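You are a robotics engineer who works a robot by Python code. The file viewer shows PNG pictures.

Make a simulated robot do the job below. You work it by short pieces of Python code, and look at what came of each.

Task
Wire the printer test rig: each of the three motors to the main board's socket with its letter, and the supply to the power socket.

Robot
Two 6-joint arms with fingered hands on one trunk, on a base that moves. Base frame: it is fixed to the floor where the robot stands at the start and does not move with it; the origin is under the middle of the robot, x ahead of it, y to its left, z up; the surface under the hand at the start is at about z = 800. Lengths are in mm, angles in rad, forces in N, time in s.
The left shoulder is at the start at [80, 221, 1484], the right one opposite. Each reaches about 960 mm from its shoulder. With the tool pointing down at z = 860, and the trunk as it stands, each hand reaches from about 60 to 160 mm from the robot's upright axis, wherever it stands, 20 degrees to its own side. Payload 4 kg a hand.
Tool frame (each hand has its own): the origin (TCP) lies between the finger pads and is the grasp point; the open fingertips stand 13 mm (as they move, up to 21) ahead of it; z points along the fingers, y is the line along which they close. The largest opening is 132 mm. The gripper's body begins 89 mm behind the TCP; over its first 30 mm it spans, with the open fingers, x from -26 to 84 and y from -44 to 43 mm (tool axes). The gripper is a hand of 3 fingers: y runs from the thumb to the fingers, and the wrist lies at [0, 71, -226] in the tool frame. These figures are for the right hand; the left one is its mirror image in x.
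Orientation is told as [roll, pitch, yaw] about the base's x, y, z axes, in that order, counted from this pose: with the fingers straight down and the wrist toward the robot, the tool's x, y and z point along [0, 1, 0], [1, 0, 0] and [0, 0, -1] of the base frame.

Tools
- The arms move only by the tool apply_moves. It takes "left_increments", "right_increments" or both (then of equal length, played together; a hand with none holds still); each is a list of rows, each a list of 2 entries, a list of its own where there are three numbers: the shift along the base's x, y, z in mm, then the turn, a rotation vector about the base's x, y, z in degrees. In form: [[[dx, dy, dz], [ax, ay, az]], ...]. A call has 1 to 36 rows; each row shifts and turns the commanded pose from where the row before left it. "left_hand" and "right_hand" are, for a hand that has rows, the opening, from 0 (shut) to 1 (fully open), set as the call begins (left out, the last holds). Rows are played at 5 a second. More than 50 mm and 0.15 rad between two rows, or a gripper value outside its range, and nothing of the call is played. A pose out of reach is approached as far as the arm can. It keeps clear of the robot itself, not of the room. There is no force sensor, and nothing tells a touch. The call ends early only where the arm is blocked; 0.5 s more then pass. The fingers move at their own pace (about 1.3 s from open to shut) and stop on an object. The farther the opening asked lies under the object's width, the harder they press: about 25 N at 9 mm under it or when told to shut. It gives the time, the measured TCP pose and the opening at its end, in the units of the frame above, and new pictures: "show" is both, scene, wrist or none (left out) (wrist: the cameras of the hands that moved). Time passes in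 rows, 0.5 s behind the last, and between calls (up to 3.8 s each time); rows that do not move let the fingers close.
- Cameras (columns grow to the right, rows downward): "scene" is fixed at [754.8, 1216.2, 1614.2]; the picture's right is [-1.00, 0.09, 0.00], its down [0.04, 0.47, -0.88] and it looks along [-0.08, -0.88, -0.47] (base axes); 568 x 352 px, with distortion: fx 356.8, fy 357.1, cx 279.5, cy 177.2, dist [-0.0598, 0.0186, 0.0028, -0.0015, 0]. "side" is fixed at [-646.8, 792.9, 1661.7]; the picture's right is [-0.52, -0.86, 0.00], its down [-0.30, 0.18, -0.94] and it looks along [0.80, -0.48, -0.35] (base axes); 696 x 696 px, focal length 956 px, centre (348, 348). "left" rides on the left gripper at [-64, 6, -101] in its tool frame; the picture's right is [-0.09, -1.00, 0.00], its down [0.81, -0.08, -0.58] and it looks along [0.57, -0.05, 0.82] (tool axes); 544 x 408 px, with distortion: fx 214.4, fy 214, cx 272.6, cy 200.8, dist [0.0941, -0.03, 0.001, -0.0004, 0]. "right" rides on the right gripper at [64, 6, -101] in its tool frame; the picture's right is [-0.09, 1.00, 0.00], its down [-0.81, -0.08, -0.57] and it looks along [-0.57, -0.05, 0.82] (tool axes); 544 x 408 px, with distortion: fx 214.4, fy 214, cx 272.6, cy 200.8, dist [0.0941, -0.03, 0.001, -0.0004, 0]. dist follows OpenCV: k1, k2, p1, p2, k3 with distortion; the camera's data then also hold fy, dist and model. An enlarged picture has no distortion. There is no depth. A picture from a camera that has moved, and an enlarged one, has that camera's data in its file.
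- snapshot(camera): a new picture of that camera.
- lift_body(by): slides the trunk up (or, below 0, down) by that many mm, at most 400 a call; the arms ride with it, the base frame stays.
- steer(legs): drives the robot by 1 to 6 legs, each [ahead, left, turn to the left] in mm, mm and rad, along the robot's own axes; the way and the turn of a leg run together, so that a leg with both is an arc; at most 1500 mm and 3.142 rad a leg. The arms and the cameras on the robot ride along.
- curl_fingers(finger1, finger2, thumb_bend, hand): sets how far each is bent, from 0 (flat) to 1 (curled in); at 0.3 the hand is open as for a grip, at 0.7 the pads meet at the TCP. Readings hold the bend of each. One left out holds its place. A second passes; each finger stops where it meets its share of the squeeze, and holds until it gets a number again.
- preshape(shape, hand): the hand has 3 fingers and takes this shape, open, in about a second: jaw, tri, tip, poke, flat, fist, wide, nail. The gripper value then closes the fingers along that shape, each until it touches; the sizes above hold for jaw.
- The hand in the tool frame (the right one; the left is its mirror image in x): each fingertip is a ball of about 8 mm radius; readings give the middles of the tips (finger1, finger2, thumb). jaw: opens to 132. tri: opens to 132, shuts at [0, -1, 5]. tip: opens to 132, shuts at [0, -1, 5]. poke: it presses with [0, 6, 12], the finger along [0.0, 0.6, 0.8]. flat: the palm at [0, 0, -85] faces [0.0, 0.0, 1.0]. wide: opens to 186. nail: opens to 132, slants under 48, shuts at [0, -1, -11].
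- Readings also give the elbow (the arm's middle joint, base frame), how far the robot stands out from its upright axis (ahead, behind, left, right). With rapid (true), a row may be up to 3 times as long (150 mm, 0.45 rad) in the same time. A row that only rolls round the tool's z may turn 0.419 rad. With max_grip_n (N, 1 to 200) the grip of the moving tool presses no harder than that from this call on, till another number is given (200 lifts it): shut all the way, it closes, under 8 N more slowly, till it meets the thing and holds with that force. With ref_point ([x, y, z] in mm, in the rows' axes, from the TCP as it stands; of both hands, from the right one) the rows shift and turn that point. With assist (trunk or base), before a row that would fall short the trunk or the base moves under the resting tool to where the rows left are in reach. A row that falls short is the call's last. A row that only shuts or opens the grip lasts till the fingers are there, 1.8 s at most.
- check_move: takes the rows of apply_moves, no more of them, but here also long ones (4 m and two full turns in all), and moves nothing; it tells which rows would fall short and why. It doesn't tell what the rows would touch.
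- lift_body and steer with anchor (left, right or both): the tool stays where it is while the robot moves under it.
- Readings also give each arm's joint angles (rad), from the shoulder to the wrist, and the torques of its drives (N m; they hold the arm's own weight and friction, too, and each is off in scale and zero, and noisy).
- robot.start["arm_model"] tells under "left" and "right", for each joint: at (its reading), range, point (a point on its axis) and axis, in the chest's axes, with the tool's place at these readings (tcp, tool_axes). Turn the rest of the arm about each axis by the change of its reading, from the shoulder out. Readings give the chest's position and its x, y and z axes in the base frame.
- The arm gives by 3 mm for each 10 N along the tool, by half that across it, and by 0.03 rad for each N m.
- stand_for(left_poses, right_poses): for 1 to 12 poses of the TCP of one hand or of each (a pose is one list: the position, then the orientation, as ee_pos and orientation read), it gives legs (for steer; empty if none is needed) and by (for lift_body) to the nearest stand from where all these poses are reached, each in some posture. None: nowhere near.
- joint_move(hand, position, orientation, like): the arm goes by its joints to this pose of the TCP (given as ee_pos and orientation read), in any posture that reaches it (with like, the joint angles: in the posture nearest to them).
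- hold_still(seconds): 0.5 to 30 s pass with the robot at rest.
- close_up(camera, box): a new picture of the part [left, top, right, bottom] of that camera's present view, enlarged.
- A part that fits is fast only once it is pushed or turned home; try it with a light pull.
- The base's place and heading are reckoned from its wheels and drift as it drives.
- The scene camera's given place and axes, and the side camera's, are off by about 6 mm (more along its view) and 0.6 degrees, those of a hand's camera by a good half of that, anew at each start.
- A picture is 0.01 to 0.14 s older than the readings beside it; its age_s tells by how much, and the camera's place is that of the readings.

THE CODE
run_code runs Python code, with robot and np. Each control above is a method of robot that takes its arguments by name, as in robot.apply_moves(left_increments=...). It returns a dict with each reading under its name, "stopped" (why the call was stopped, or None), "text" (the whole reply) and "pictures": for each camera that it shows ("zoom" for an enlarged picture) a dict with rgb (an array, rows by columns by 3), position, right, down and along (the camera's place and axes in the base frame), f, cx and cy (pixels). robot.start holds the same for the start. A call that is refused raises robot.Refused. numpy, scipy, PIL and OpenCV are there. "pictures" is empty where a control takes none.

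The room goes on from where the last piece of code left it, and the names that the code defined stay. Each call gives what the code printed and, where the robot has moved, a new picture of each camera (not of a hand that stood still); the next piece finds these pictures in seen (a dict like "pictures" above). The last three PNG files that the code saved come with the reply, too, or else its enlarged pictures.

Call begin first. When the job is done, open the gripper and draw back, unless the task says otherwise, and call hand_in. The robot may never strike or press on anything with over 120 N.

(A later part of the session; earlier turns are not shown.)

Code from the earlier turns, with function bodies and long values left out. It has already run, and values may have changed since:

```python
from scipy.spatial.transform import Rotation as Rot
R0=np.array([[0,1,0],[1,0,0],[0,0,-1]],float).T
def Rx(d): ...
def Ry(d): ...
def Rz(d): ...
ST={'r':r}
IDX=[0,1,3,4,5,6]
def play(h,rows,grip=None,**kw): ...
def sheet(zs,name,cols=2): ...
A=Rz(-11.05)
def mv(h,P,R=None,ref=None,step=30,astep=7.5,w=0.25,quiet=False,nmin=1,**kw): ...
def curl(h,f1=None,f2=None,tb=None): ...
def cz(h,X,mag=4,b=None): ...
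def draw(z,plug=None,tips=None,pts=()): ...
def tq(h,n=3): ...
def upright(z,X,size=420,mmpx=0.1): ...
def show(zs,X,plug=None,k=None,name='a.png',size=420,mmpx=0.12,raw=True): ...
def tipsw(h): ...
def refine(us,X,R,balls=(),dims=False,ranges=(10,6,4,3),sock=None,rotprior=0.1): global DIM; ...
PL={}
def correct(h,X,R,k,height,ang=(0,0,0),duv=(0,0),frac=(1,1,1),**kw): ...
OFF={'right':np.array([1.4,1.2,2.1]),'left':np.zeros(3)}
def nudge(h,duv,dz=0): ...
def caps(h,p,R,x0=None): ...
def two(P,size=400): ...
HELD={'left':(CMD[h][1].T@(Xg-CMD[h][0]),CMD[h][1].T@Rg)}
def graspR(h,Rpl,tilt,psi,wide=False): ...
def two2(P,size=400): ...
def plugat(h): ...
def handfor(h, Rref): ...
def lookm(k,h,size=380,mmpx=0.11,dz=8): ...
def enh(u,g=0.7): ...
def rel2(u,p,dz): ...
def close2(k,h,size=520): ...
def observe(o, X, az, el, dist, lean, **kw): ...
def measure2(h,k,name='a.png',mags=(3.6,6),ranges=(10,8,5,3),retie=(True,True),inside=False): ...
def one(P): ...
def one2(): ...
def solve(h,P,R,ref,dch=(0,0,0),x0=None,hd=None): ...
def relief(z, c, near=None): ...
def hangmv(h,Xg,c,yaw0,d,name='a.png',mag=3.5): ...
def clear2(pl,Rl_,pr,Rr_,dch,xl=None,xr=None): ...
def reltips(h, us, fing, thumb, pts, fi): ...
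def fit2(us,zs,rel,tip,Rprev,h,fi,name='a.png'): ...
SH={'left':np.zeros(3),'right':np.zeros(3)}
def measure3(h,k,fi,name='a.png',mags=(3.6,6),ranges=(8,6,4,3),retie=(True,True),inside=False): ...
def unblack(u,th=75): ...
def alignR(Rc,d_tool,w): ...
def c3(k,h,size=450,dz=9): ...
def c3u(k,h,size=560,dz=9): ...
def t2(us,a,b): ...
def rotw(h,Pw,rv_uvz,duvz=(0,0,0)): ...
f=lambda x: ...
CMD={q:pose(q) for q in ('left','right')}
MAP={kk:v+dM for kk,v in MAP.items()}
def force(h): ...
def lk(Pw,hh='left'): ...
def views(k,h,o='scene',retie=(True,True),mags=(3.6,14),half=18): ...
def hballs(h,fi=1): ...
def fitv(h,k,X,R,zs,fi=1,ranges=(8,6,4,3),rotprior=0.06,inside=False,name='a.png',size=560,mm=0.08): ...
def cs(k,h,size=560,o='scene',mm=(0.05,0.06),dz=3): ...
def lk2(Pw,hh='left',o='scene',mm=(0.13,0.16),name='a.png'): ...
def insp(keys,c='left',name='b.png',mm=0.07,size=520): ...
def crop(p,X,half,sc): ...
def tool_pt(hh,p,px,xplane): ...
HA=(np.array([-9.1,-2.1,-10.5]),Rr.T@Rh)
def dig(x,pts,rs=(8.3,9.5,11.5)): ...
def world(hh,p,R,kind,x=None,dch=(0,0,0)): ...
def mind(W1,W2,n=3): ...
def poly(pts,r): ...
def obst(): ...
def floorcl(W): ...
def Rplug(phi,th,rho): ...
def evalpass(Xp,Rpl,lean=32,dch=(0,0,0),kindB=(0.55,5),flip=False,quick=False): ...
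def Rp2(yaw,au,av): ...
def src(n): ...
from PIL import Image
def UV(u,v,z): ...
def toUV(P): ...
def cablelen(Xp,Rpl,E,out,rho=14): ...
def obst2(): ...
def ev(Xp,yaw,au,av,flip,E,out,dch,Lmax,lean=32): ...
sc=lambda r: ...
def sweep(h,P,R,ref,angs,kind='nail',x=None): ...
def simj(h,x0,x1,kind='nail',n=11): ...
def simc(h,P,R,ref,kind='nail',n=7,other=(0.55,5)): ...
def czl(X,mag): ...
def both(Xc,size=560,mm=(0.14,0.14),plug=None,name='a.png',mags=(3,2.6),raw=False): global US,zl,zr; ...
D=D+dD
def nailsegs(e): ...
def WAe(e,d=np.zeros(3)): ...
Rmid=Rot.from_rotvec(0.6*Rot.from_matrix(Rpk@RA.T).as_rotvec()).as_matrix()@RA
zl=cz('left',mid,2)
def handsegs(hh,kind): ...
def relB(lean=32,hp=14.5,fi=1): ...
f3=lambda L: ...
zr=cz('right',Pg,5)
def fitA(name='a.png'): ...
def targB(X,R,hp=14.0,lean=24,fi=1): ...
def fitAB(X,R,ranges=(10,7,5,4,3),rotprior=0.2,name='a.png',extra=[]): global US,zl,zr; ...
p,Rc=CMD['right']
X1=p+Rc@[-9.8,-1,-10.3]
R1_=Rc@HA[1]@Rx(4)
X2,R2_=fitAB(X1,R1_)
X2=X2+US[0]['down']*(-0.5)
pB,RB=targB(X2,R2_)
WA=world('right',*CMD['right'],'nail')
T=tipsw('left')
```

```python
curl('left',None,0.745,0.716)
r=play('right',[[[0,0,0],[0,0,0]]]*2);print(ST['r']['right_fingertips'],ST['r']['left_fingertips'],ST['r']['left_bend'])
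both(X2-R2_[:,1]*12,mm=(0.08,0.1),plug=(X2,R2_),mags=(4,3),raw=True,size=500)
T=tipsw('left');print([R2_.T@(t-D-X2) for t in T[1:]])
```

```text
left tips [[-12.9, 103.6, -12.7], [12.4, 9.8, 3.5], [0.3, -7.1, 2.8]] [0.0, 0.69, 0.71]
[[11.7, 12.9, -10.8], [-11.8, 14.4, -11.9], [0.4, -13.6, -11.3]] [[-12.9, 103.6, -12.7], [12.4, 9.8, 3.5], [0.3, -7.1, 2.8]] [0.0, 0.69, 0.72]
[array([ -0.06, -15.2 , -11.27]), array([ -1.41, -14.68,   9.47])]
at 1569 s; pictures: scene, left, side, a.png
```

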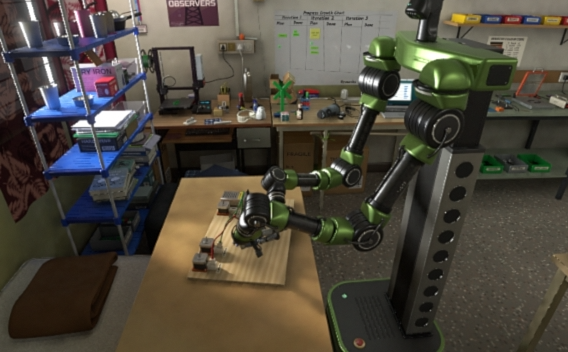

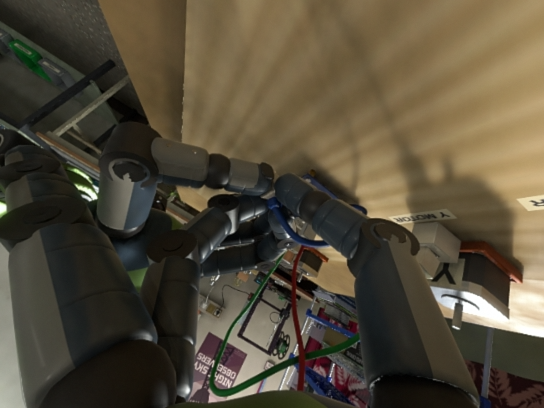

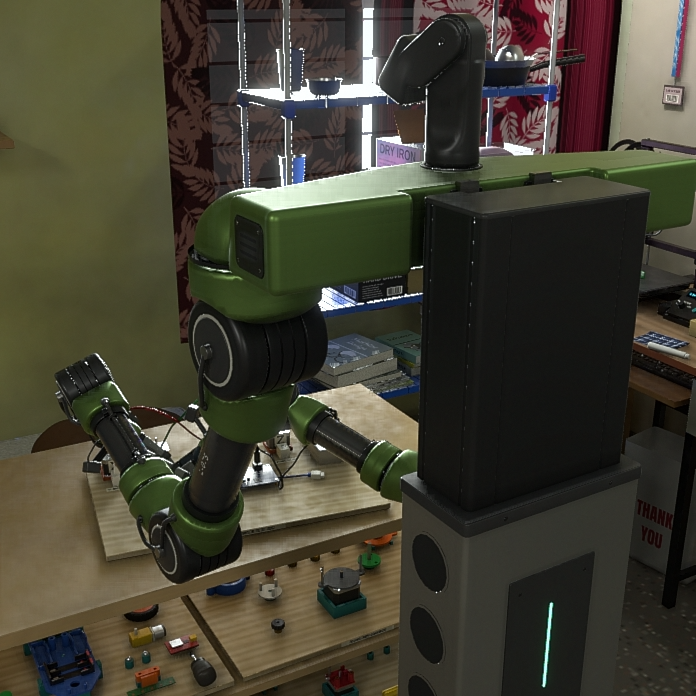

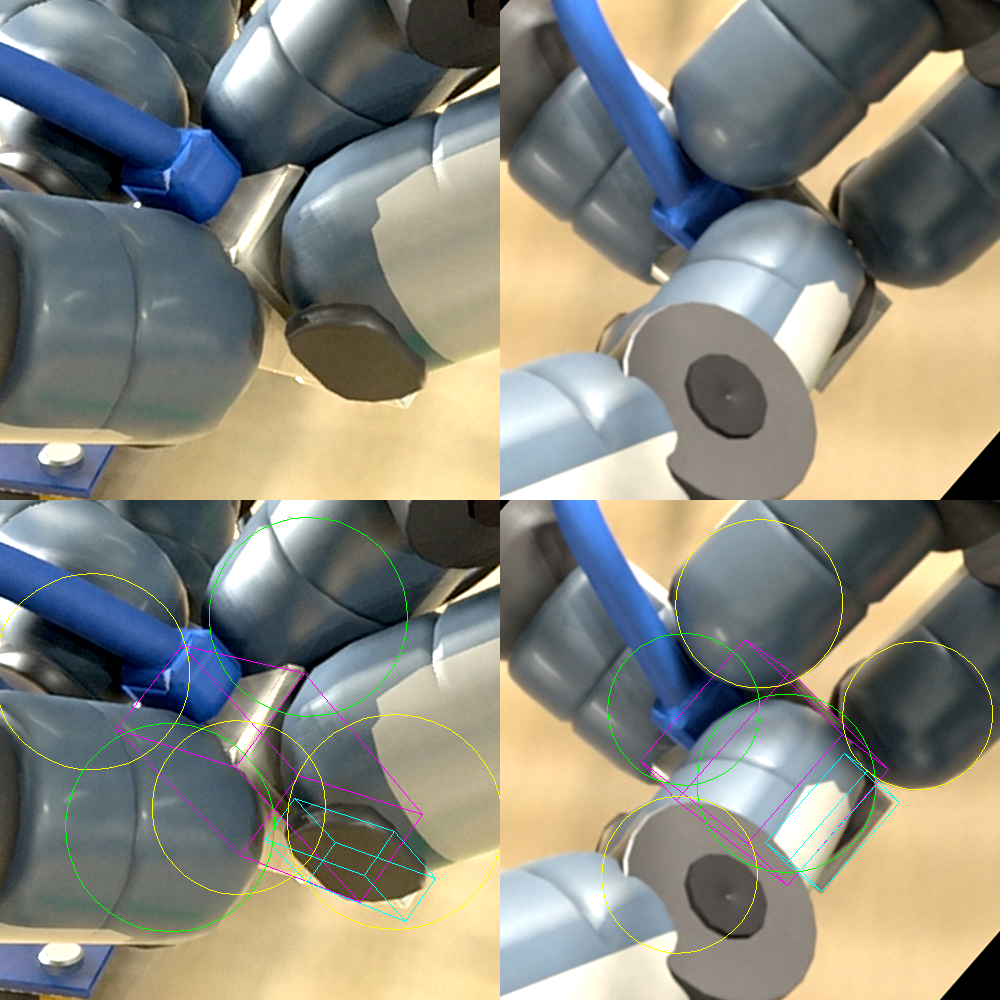

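```python
pA,RA=CMD['right'];pBc,RBc=CMD['left'];WB=world('left',pBc-D,RBc,(0,0,1))
d1=RA@np.array([-1,0.15,0])*24
print([f3(mind(WAe(6,d1*s),WB,1)) for s in (0,.3,.6,1)],[f3(mind(WAe(6,d1+np.array([-.6,-.8,0])*s),WB,1)) for s in (15,30,45)])
r=play('right',[[[0,0,0],[0,0,0]]]*2,grip=0.17);print(ST['r']['left_fingertips'],ST['r']['left_bend'])
mv('right',pA+d1,RA,ref=np.zeros(3),step=3,max_grip_n=200)
mv('right',pA+d1+np.array([-.6,-.8,0])*45,RA,ref=np.zeros(3),step=6);print(ST['r']['left_fingertips'],ST['r']['left_bend'])
def fitB(R,fi=1):
    T=tipsw('left');mid=(T[fi]+T[2])/2-D;Xg=mid+R[:,1]*14.5
    zl=czl(Xg-R[:,1]*6,5);zr=cz('right',Xg-R[:,1]*6,4.5)
    O_=OFF['left'].copy();OFF['left']=-D;bl=hballs('left',fi);OFF['left']=O_
    X3,R3=refine([upright(z,Xg,500,0.11) for z in (zl,zr)],Xg,R,bl,ranges=(16,10,7,5,4,3),rotprior=0.2)
    show([zl,zr],X3-R3[:,1]*6,(X3,R3),None,'a.png',480,0.09);print([R3.T@(T[i]-D-X3) for i in (fi,2)],Rot.from_matrix(R.T@R3).as_rotvec(degrees=True));return X3,R3
X3,R3=fitB(R2_)
```

```text
[[(4.0, 'f1', 'th')], [(4.0, 'f1', 'th')], [(6.5, 'f1', 'th')], [(12.4, 'f1', 'th')]] [[(18.4, 'f1', 'f2')], [(24.3, 'th', 'f1')], [(31.8, 'th', 'f1')]]
[[-12.9, 103.6, -12.7], [11.6, 11.2, 5.4], [-0.8, -6.5, 1.1]] [0.0, 0.68, 0.73]
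right pinch [737.13 288.6  850.91] read-cmd [ 0.93 -1.13 -0.3 ] q [-0.436, 0.208, 0.0, 1.614, 1.037, -1.325, 0.96]
right pinch [709.96 253.01 851.18] read-cmd [0.23 0.47 0.8 ] q [-0.384, 0.103, 0.0, 1.749, 1.051, -1.382, 0.962]
[[-12.9, 103.6, -12.7], [11.6, 11.2, 5.4], [-0.8, -6.5, 1.1]] [0.0, 0.68, 0.73]
edges [96, 58] median res px 0.5 
[array([ -0.77, -13.37, -10.99]), array([ -0.68, -14.33,  11.03])] [ 4.67 -7.42  2.85]
at 1574 s; pictures: scene, right, side, a.png
```

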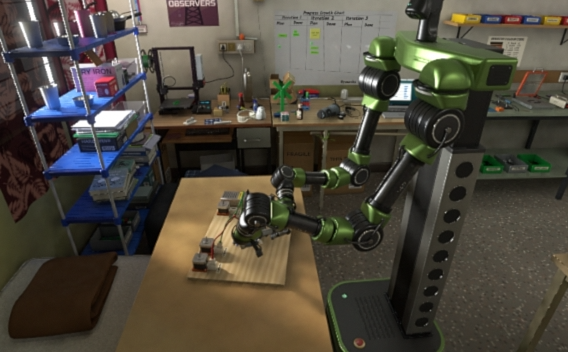

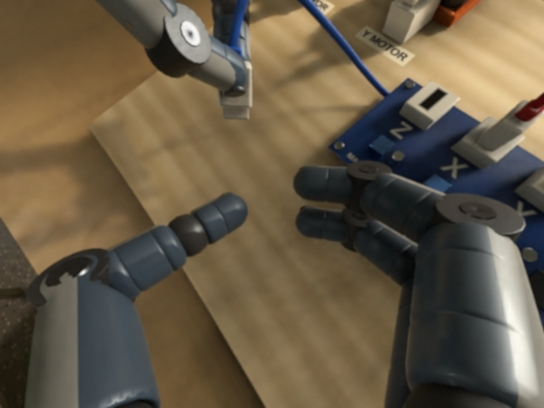

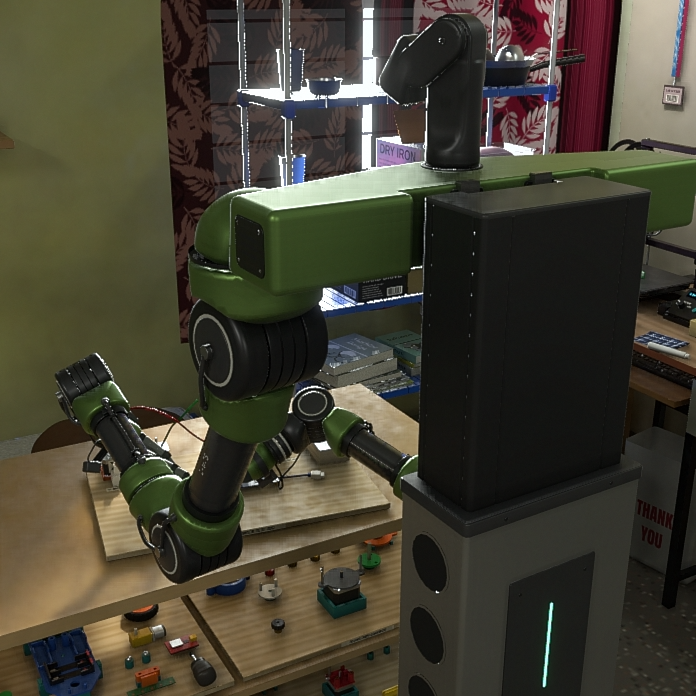

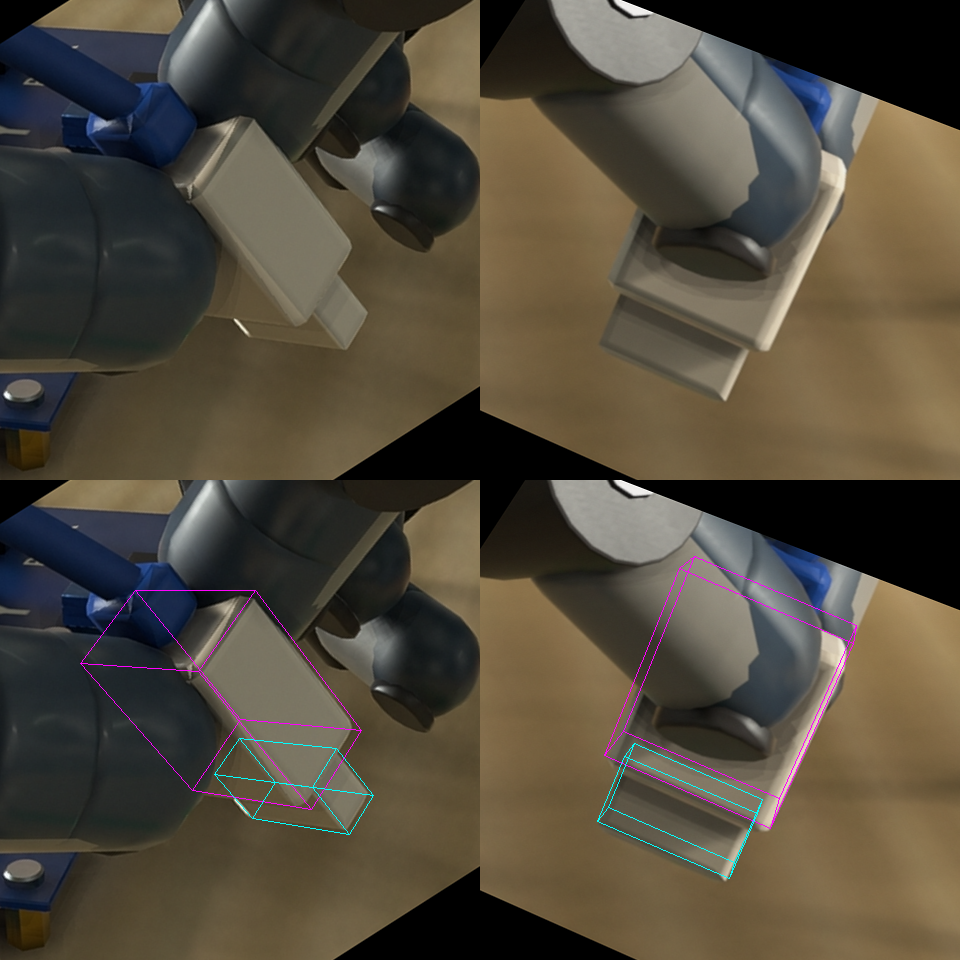

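```python
pBc,RBc=CMD['left'];HELD['left']=(RBc.T@(X3+D-pBc),RBc.T@R3);print(HELD['left'])
mv('right',[640,130,880],RA,ref=np.zeros(3),step=20)
mv('right',[630,10,900],Rmid,ref=np.zeros(3),step=25)
Rpk=Rz(0+90)@Rz(180)@R0
if simc('right',[610,-150,900],Rpk,np.zeros(3),n=4,other=(0,0)): mv('right',[610,-150,900],Rpk,ref=np.zeros(3),step=25)
h='left';k='bZ';Rh=handfor(h,RBc);print(A.T@Rh[:,2])
simc(h,MAP[k]+A@[-20,10,24]-OFF[h],Rh,HELD[h][0],kind=(0,0,1),n=6,other='nail')
x=solve(h,MAP[k]-OFF[h],Rh,HELD[h][0]);W=world(h,MAP[k]-Rh@HELD[h][0],Rh,(0,0,1),x);print(f3(mind(W,obst2(),6)),floorcl(W),f3(mind(W,world('right',*CMD['right'],'nail',np.array(ST['r']['right_joint angles'])[IDX]),1)))
```

```text
(array([-0.21,  4.  , 15.82]), array([[ 0.68, -0.44, -0.59],
       [-0.59,  0.15, -0.8 ],
       [ 0.44,  0.88, -0.16]]))
right pinch [645.6  134.48 881.56] read-cmd [-0.1 -1.5 -0.5] q [-0.113, -0.115, 0.0, 2.082, 1.141, -1.66, 0.944]
right pinch [637.07  12.12 897.56] read-cmd [ 0.8 -0.6 -0.2] q [0.044, 0.028, 0.0, 2.211, 0.986, -1.97, 1.669]
0.3333333333333333 None
[ 0.44 -0.16 -0.88]
0.2 [ 0.09  0.32  1.76  0.28 -1.58 -2.59] rig 59.8 ('box', 'red') other 205.0 ('f1', 'th') floor 48.3 th
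0.4 [ 0.02  0.26  1.85  0.13 -1.48 -2.48] rig 55.4 ('box', 'red') other 185.4 ('f1', 'th') floor 48.7 th
0.6 [-0.07  0.21  1.9  -0.05 -1.39 -2.36] rig 53.7 ('box', 'red') other 170.1 ('f1', 'th') floor 48.9 th
0.8 [-0.16  0.17  1.93 -0.26 -1.31 -2.21] rig 40.4 ('f2', 'red') other 160.9 ('f1', 'th') floor 49.0 th
1.0 [-0.27  0.15  1.91 -0.49 -1.25 -2.03] rig 25.3 ('f2', 'red') other 150.1 ('wrist', 'th') floor 40.5 f1
[(0.3, 'f2', 'sockets'), (2.4, 'th', 'sockets'), (9.5, 'f2', 'red'), (21.0, 'th', 'red'), (21.7, 'palm', 'red'), (31.8, 'box', 'red')] (np.float64(15.5), 'f1') [(131.6, 'wrist', 'th')]
at 1578 s; pictures: scene, right, side
```

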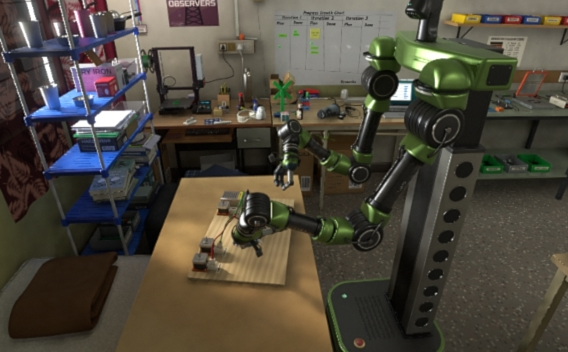

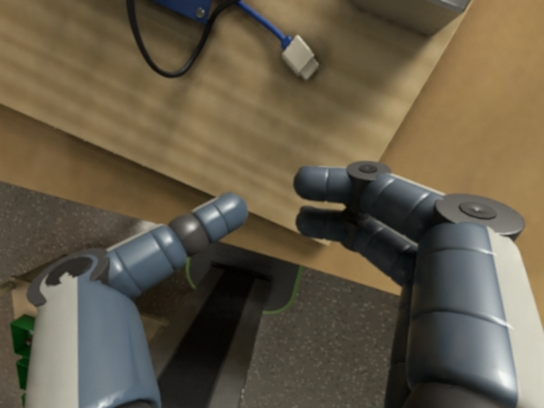

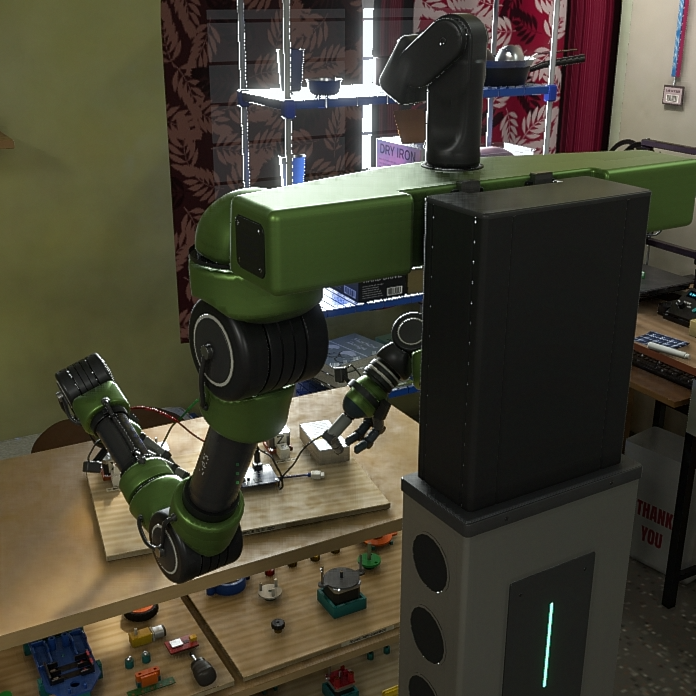

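```python
mv(h,MAP[k]+A@[-20,8,22]-OFF[h],Rh,ref=HELD[h][0],step=6,astep=3);print(ST['r']['left_fingertips'])
z=cz('scene',MAP[k]+[0,0,30],7);Image.fromarray(z['rgb']).resize((1136,702)).save('a.png')
z=cz('left',MAP[k]+[0,0,10],2.5);Image.fromarray(z['rgb']).save('b.png');print(SH,OFF)
```

```text
left pinch [789.71 224.15 868.74] read-cmd [-0.02 -0.83 -0.2 ] q [-0.286, 0.148, 0.0, 1.922, -0.504, -1.246, -2.018]
[[-12.9, 103.6, -12.7], [11.7, 10.9, 5.2], [-0.8, -6.5, 1.1]]
{'left': array([-0.31, -3.39,  1.89]), 'right': array([-0.97, -0.31, -0.72]), 'scene': array([ 1.87,  5.29, -6.78])} {'right': array([0., 0., 0.]), 'left': array([ 4.4, -1.8, -1. ])}
at 1582 s; pictures: scene, left, side, a.png, b.png
```

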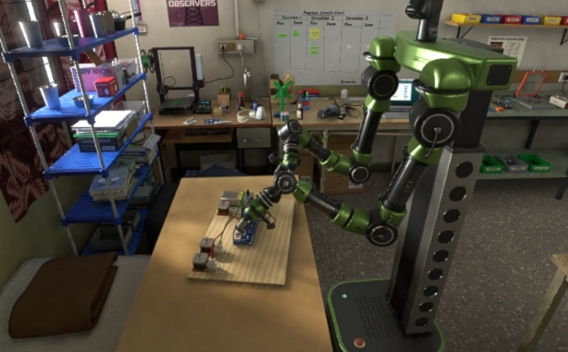

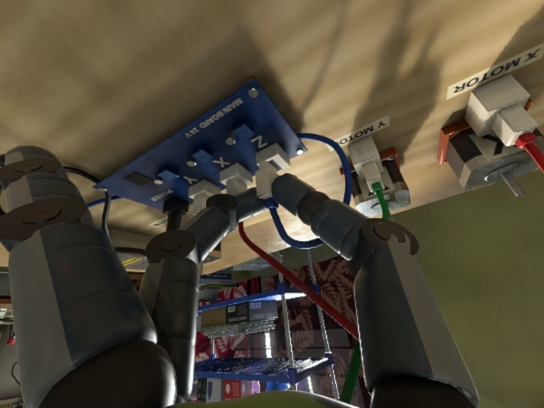

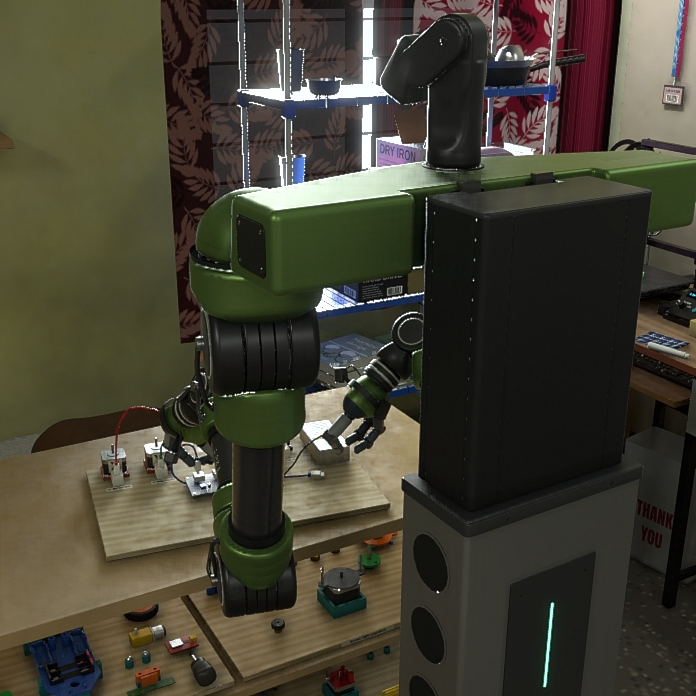

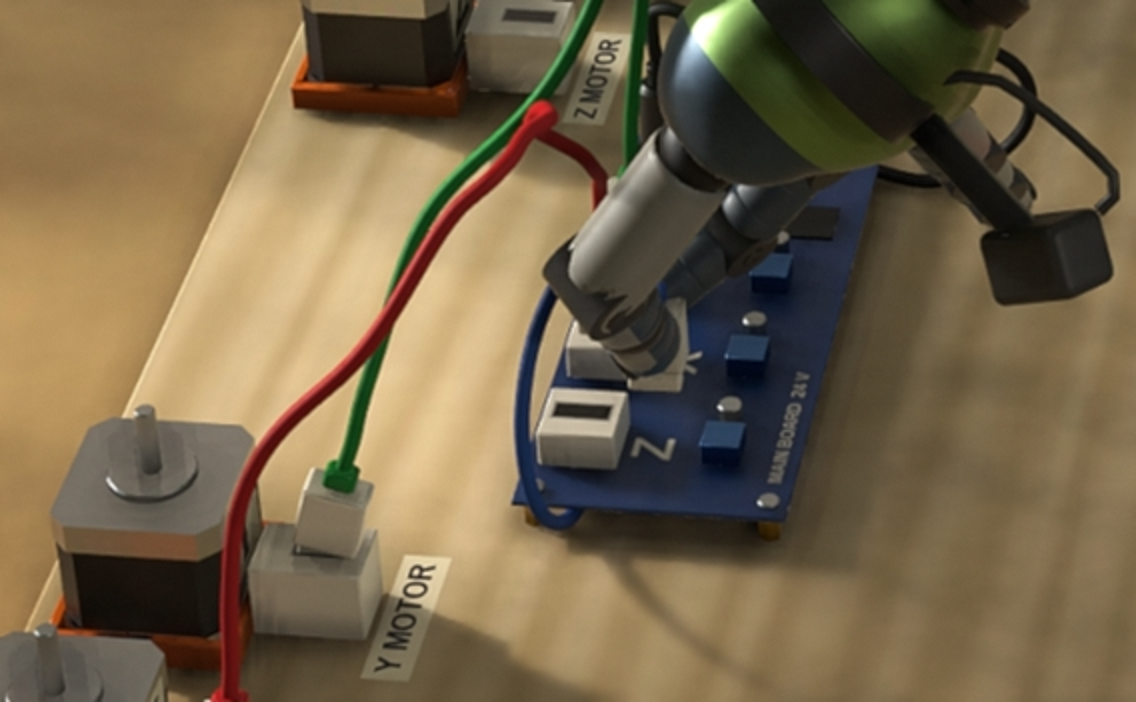

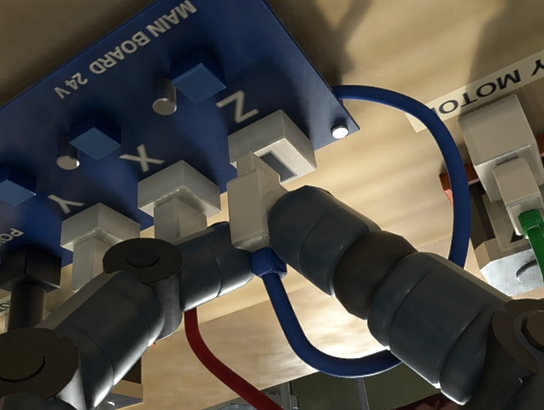

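```python
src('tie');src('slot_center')
zs=views(k,h,retie=(False,True))
X,R=plugat(h);X=X+OFF[h]
show(zs,MAP[k]+A@[-8,3,10],(X,R),k,'a.png',560,0.11,raw=False);print(SH)
insp(['mY','mX'],'left','b.png')
```

```text
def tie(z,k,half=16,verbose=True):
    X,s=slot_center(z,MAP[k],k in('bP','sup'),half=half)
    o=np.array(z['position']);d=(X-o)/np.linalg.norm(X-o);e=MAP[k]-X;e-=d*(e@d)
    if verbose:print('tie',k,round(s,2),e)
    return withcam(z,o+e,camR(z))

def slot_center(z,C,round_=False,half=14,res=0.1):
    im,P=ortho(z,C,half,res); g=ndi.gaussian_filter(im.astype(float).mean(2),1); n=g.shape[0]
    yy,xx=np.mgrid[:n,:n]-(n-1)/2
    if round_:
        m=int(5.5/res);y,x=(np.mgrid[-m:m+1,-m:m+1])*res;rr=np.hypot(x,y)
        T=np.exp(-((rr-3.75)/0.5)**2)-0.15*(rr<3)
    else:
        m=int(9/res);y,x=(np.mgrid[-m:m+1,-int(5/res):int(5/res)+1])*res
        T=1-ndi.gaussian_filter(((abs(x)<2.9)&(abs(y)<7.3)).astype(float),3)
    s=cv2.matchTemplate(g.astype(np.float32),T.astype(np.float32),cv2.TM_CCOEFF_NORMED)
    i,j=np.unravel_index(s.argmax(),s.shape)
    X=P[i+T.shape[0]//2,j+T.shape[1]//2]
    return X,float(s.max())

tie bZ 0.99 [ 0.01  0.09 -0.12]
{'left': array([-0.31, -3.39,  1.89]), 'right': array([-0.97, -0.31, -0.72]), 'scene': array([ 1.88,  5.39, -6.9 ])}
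at 1582 s; pictures: a.png, b.png
```

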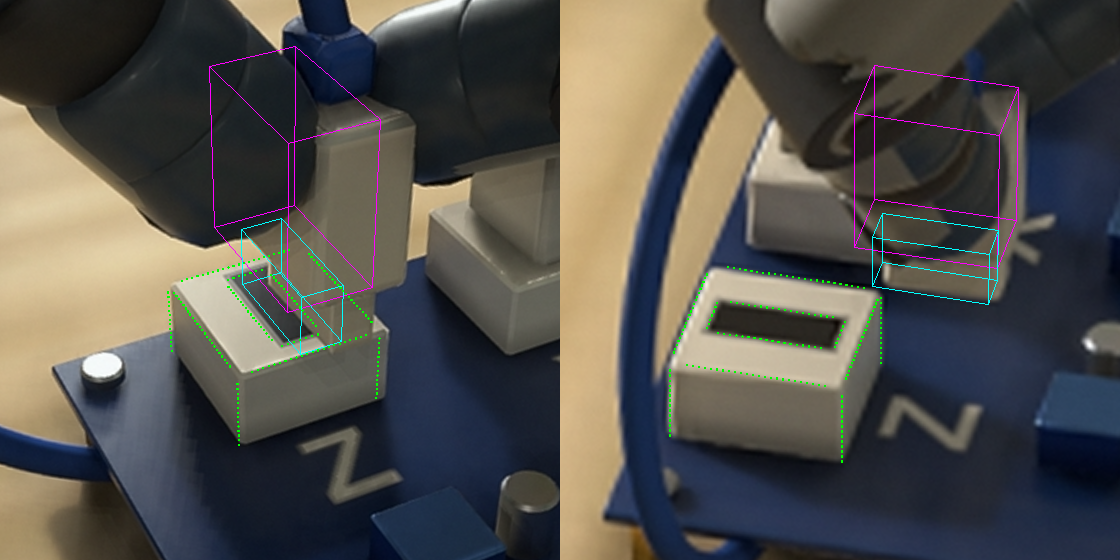

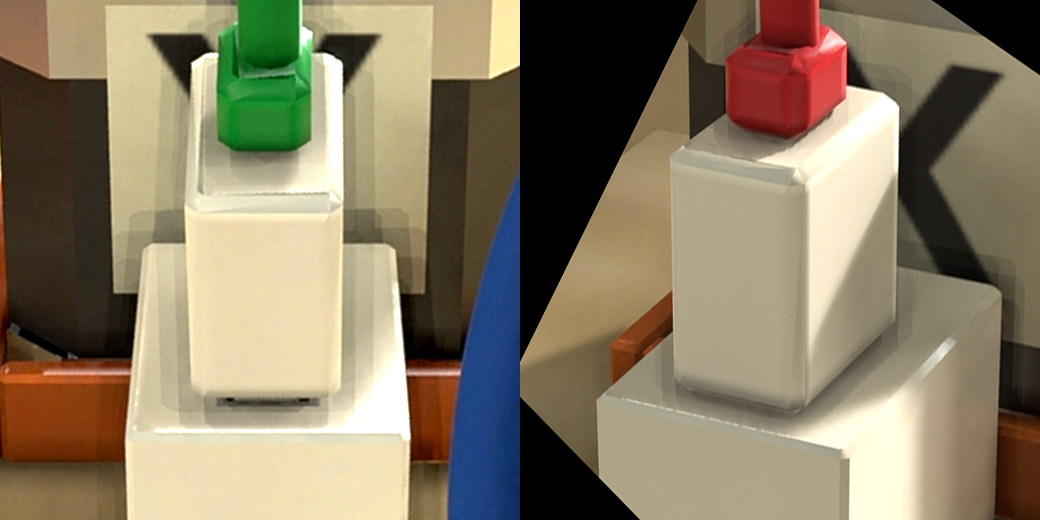

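```python
X,R=fitv(h,k,X+A@[-1,-3,0.5],R,zs,ranges=(14,10,6,4,3),rotprior=0.1,name='b.png')
p,Rc=CMD[h];print('OFF now',X-(p+Rc@HELD[h][0]));OFF[h]=X-(p+Rc@HELD[h][0])
```

```text
edges [82, 58] median res px 0.39 
tip rel slot (u,v,z) [-20.8    4.94  14.16] angles about u,v,z [1.31 2.09 2.04]
OFF now [ 3.24 -4.63 -2.  ]
at 1582 s; pictures: b.png
```

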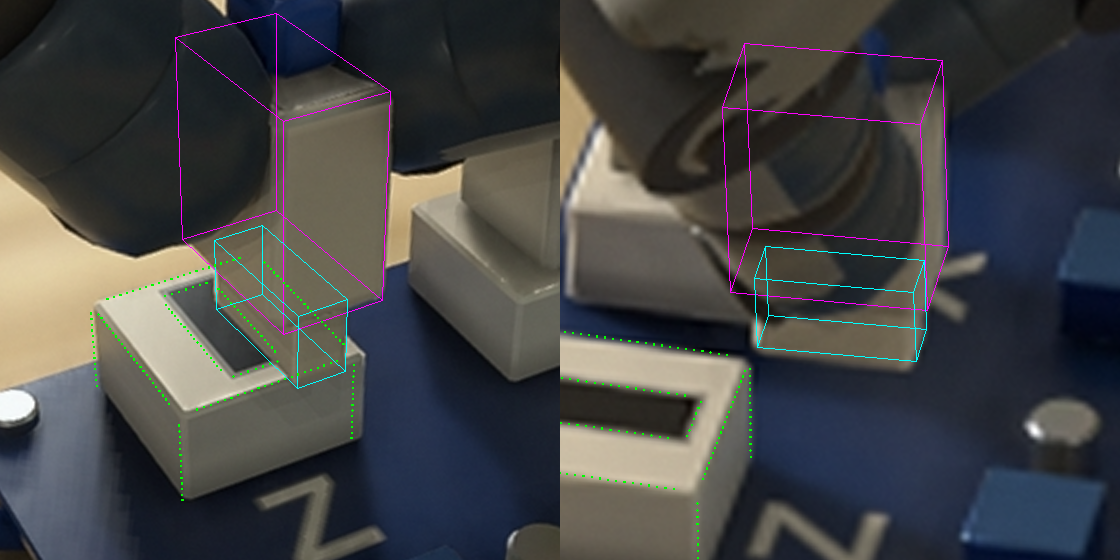

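```python
correct(h,X,R,k,8);print(ST['r']['left_fingertips'])
zs=views(k,h,retie=(False,False));X,R=fitv(h,k,PL['X'],PL['R'],zs,ranges=(10,6,4,3))
z=cz('scene',MAP[k]+[0,0,30],7);Image.fromarray(z['rgb']).resize((1136,702)).save('b.png')
```

```text
left pinch [808.56 215.79 862.61] read-cmd [-0.42 -1.19 -0.79] q [-0.272, 0.171, 0.0, 1.855, -0.469, -1.166, -2.012]
[[-12.9, 103.6, -12.7], [11.7, 10.9, 5.2], [-0.8, -6.5, 1.1]]
edges [88, 51] median res px 0.44 
tip rel slot (u,v,z) [ 1.1  -1.37  5.07] angles about u,v,z [ 2.07  0.2  -1.13]
at 1584 s; pictures: scene, left, side, a.png, b.png
```

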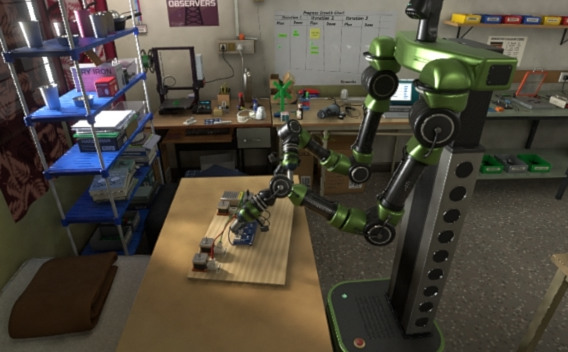

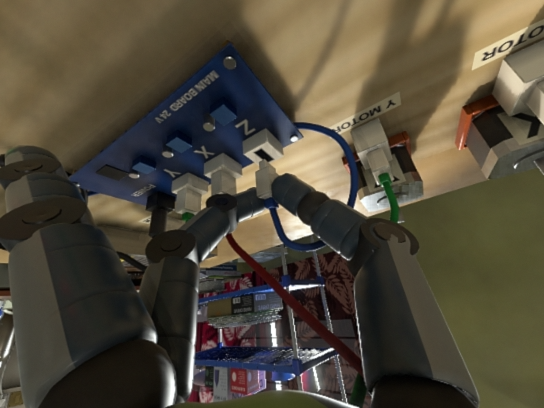

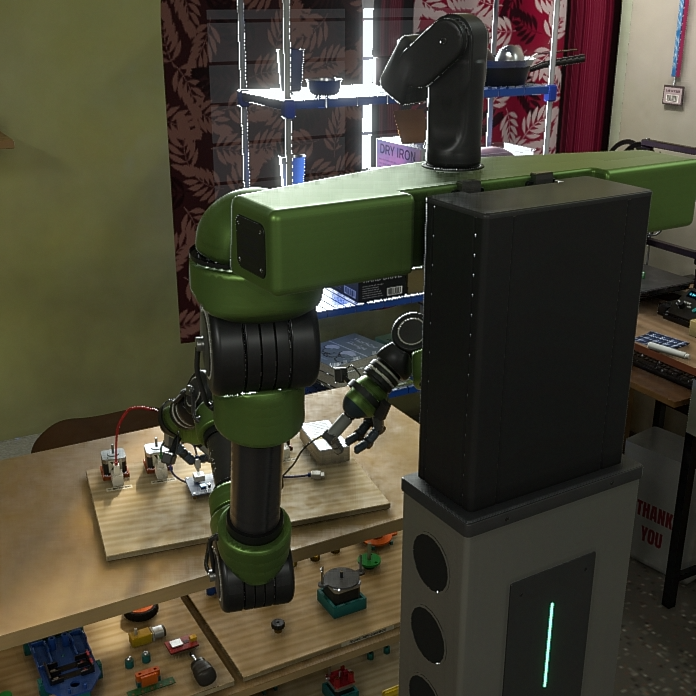

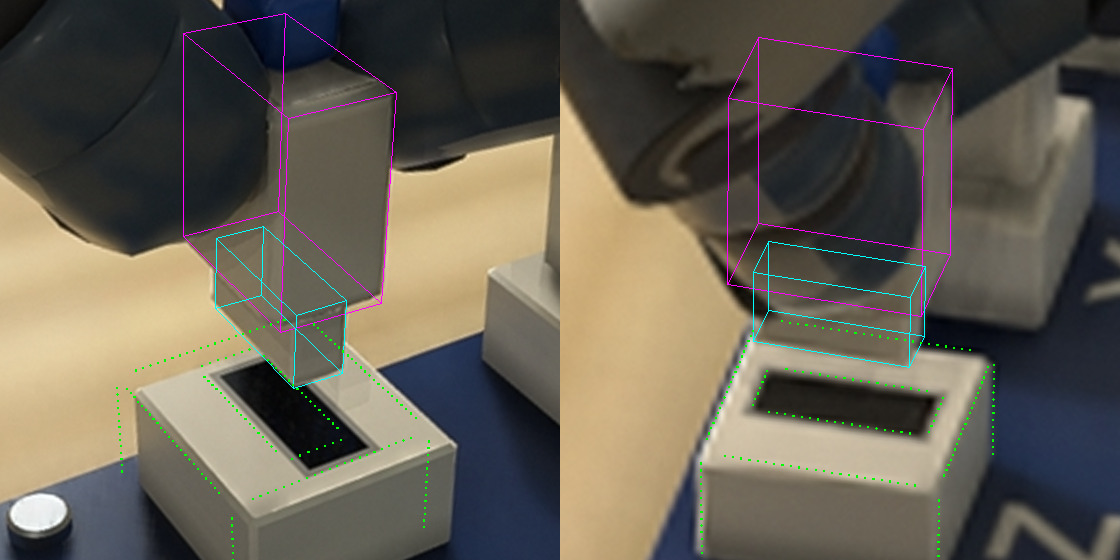

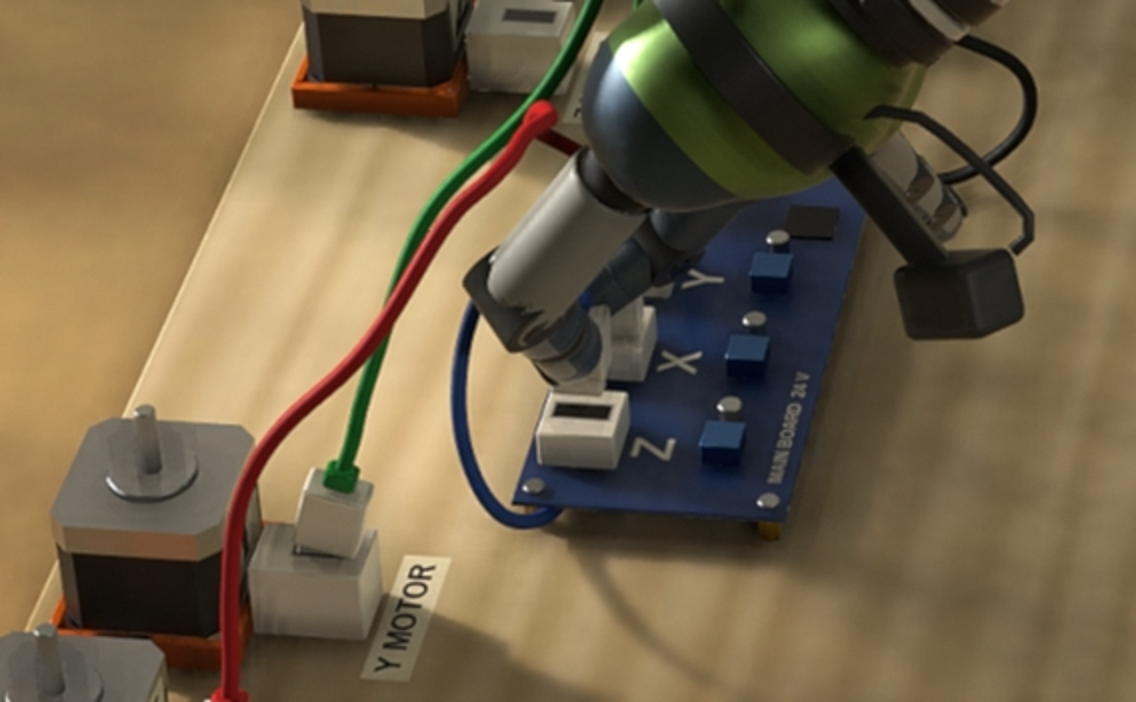

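```python
s0=SH['left'].copy();zs=views(k,h,retie=(True,False));X,R=fitv(h,k,X+(SH['left']-s0)*0.7,R,zs,ranges=(10,6,4,3),name='b.png')
p,Rc=CMD[h];OFF[h]=X-(p+Rc@HELD[h][0]);print(OFF[h])
correct(h,X,R,k,3.5,frac=(0.7,0.7,0.7))
zs=views(k,h,retie=(True,False));X,R=fitv(h,k,PL['X'],PL['R'],zs,ranges=(10,6,4,3),mm=0.065)
```

```text
tie bZ 0.94 [1.61 1.07 0.6 ]
edges [88, 62] median res px 0.43 
tip rel slot (u,v,z) [0.68 0.95 6.9 ] angles about u,v,z [ 1.83 -0.18 -1.94]
[ 4.02 -4.04 -3.1 ]
left pinch [807.81 215.46 859.17] read-cmd [ 0.46 -0.66  0.63] q [-0.274, 0.168, 0.0, 1.854, -0.473, -1.169, -1.983]
tie bZ 0.91 [-0.24  0.02 -0.26]
edges [81, 59] median res px 0.29 
tip rel slot (u,v,z) [-0.24 -0.61  3.  ] angles about u,v,z [ 2.66  1.69 -2.36]
at 1584 s; pictures: scene, side, b.png, a.png
```

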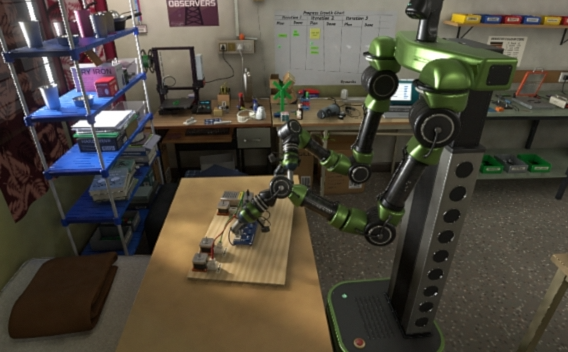

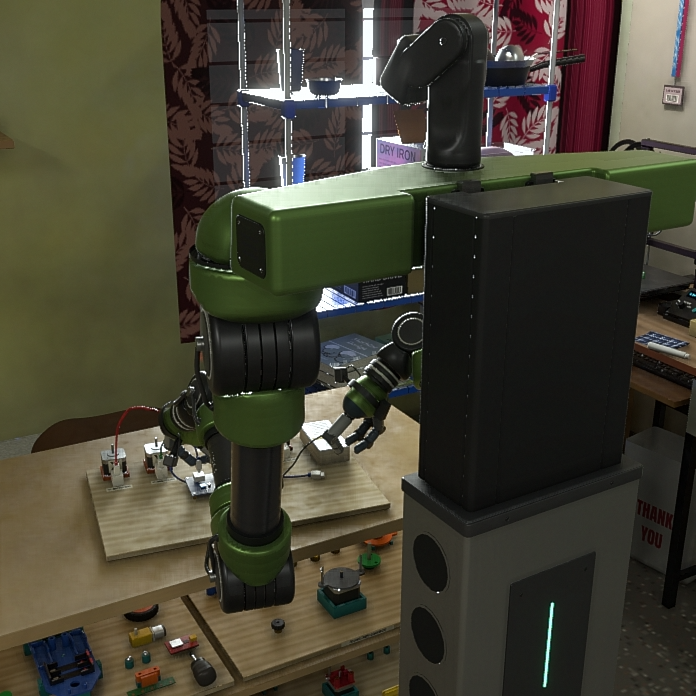

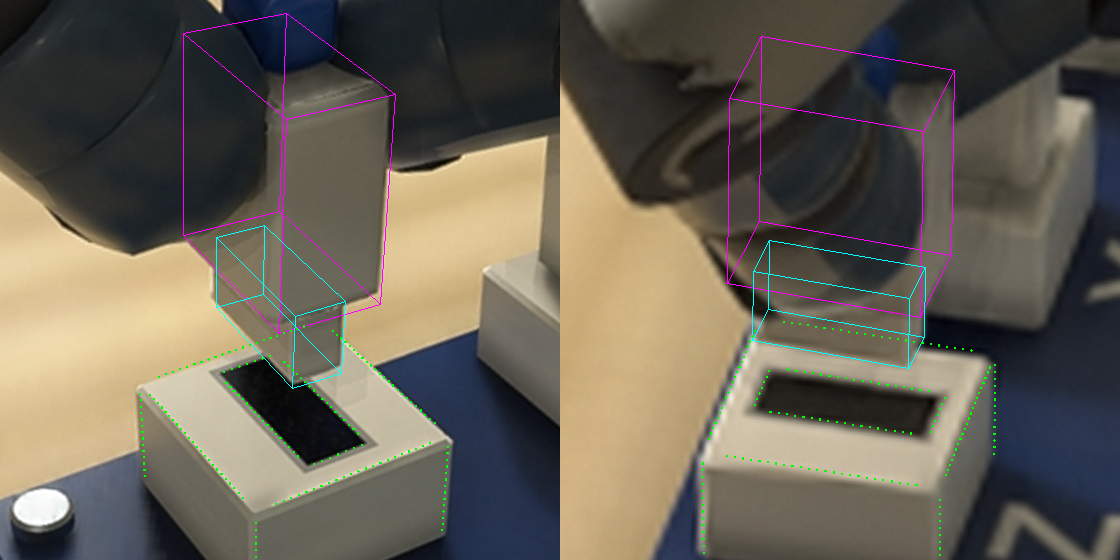

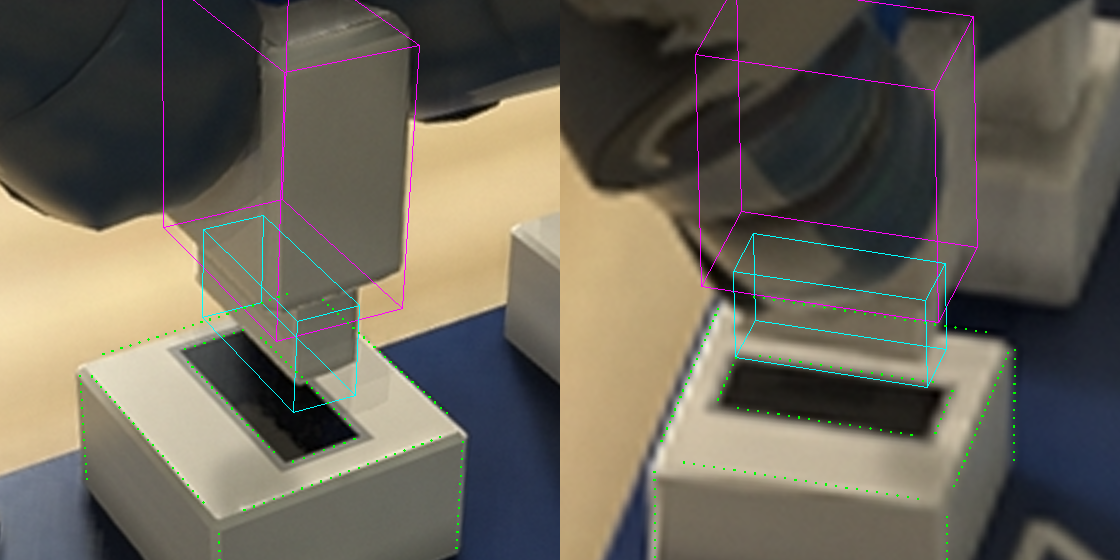

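```python
ST['r']=robot.hold_still(seconds=0.5)
zs=views(k,h,retie=(True,False));X,R=fitv(h,k,X+[0,0,1.5],R,zs,ranges=(14,10,6,4,3),mm=0.065)
```

```text
tie bZ 0.88 [-0.04 -0.11  0.06]
edges [93, 49] median res px 0.41 
tip rel slot (u,v,z) [-0.08 -0.36  4.75] angles about u,v,z [ 0.97 -0.   -0.8 ]
at 1585 s; pictures: scene, side, a.png
```

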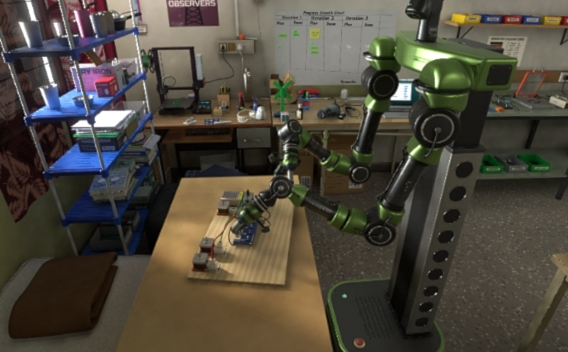

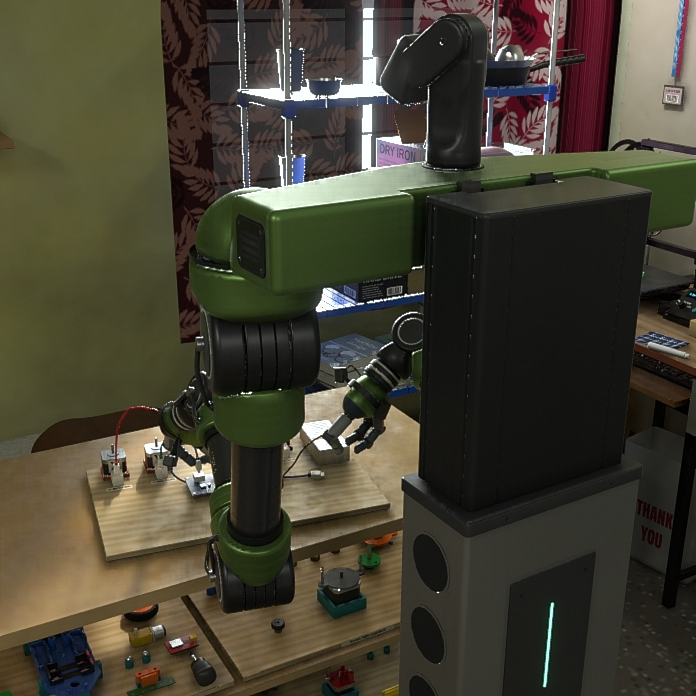

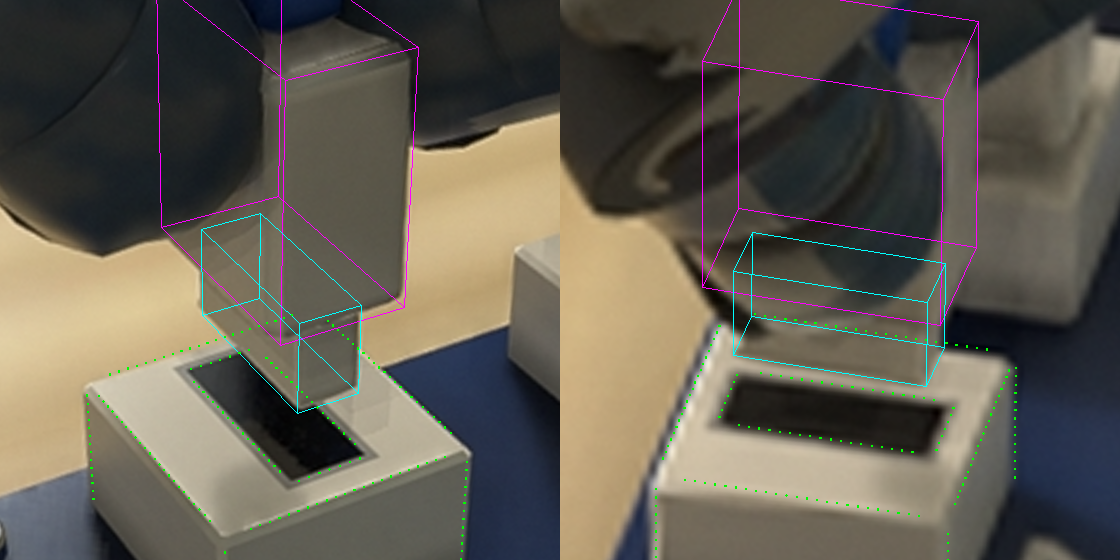

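```python
p,Rc=CMD[h];OFF[h]=X-(p+Rc@HELD[h][0]);PL['t0']=tq(h,2)
nudge(h,(0.05,0.2),-2.2);nudge(h,(0,0),-2.0);print(force(h))
sheet(cs(k,h),'a.png',2)
```

```text
nudge (0.05, 0.2) -2.2 read-cmd [ 1.6   0.34 -0.58] F [-1.18 -0.22  1.  ]
nudge (0, 0) -2.0 read-cmd [ 1.78 -0.03  0.63] F [-1.3  -1.02  1.37]
[ 0.46 -0.86  0.31]
at 1588 s; pictures: scene, left, side, a.png
```

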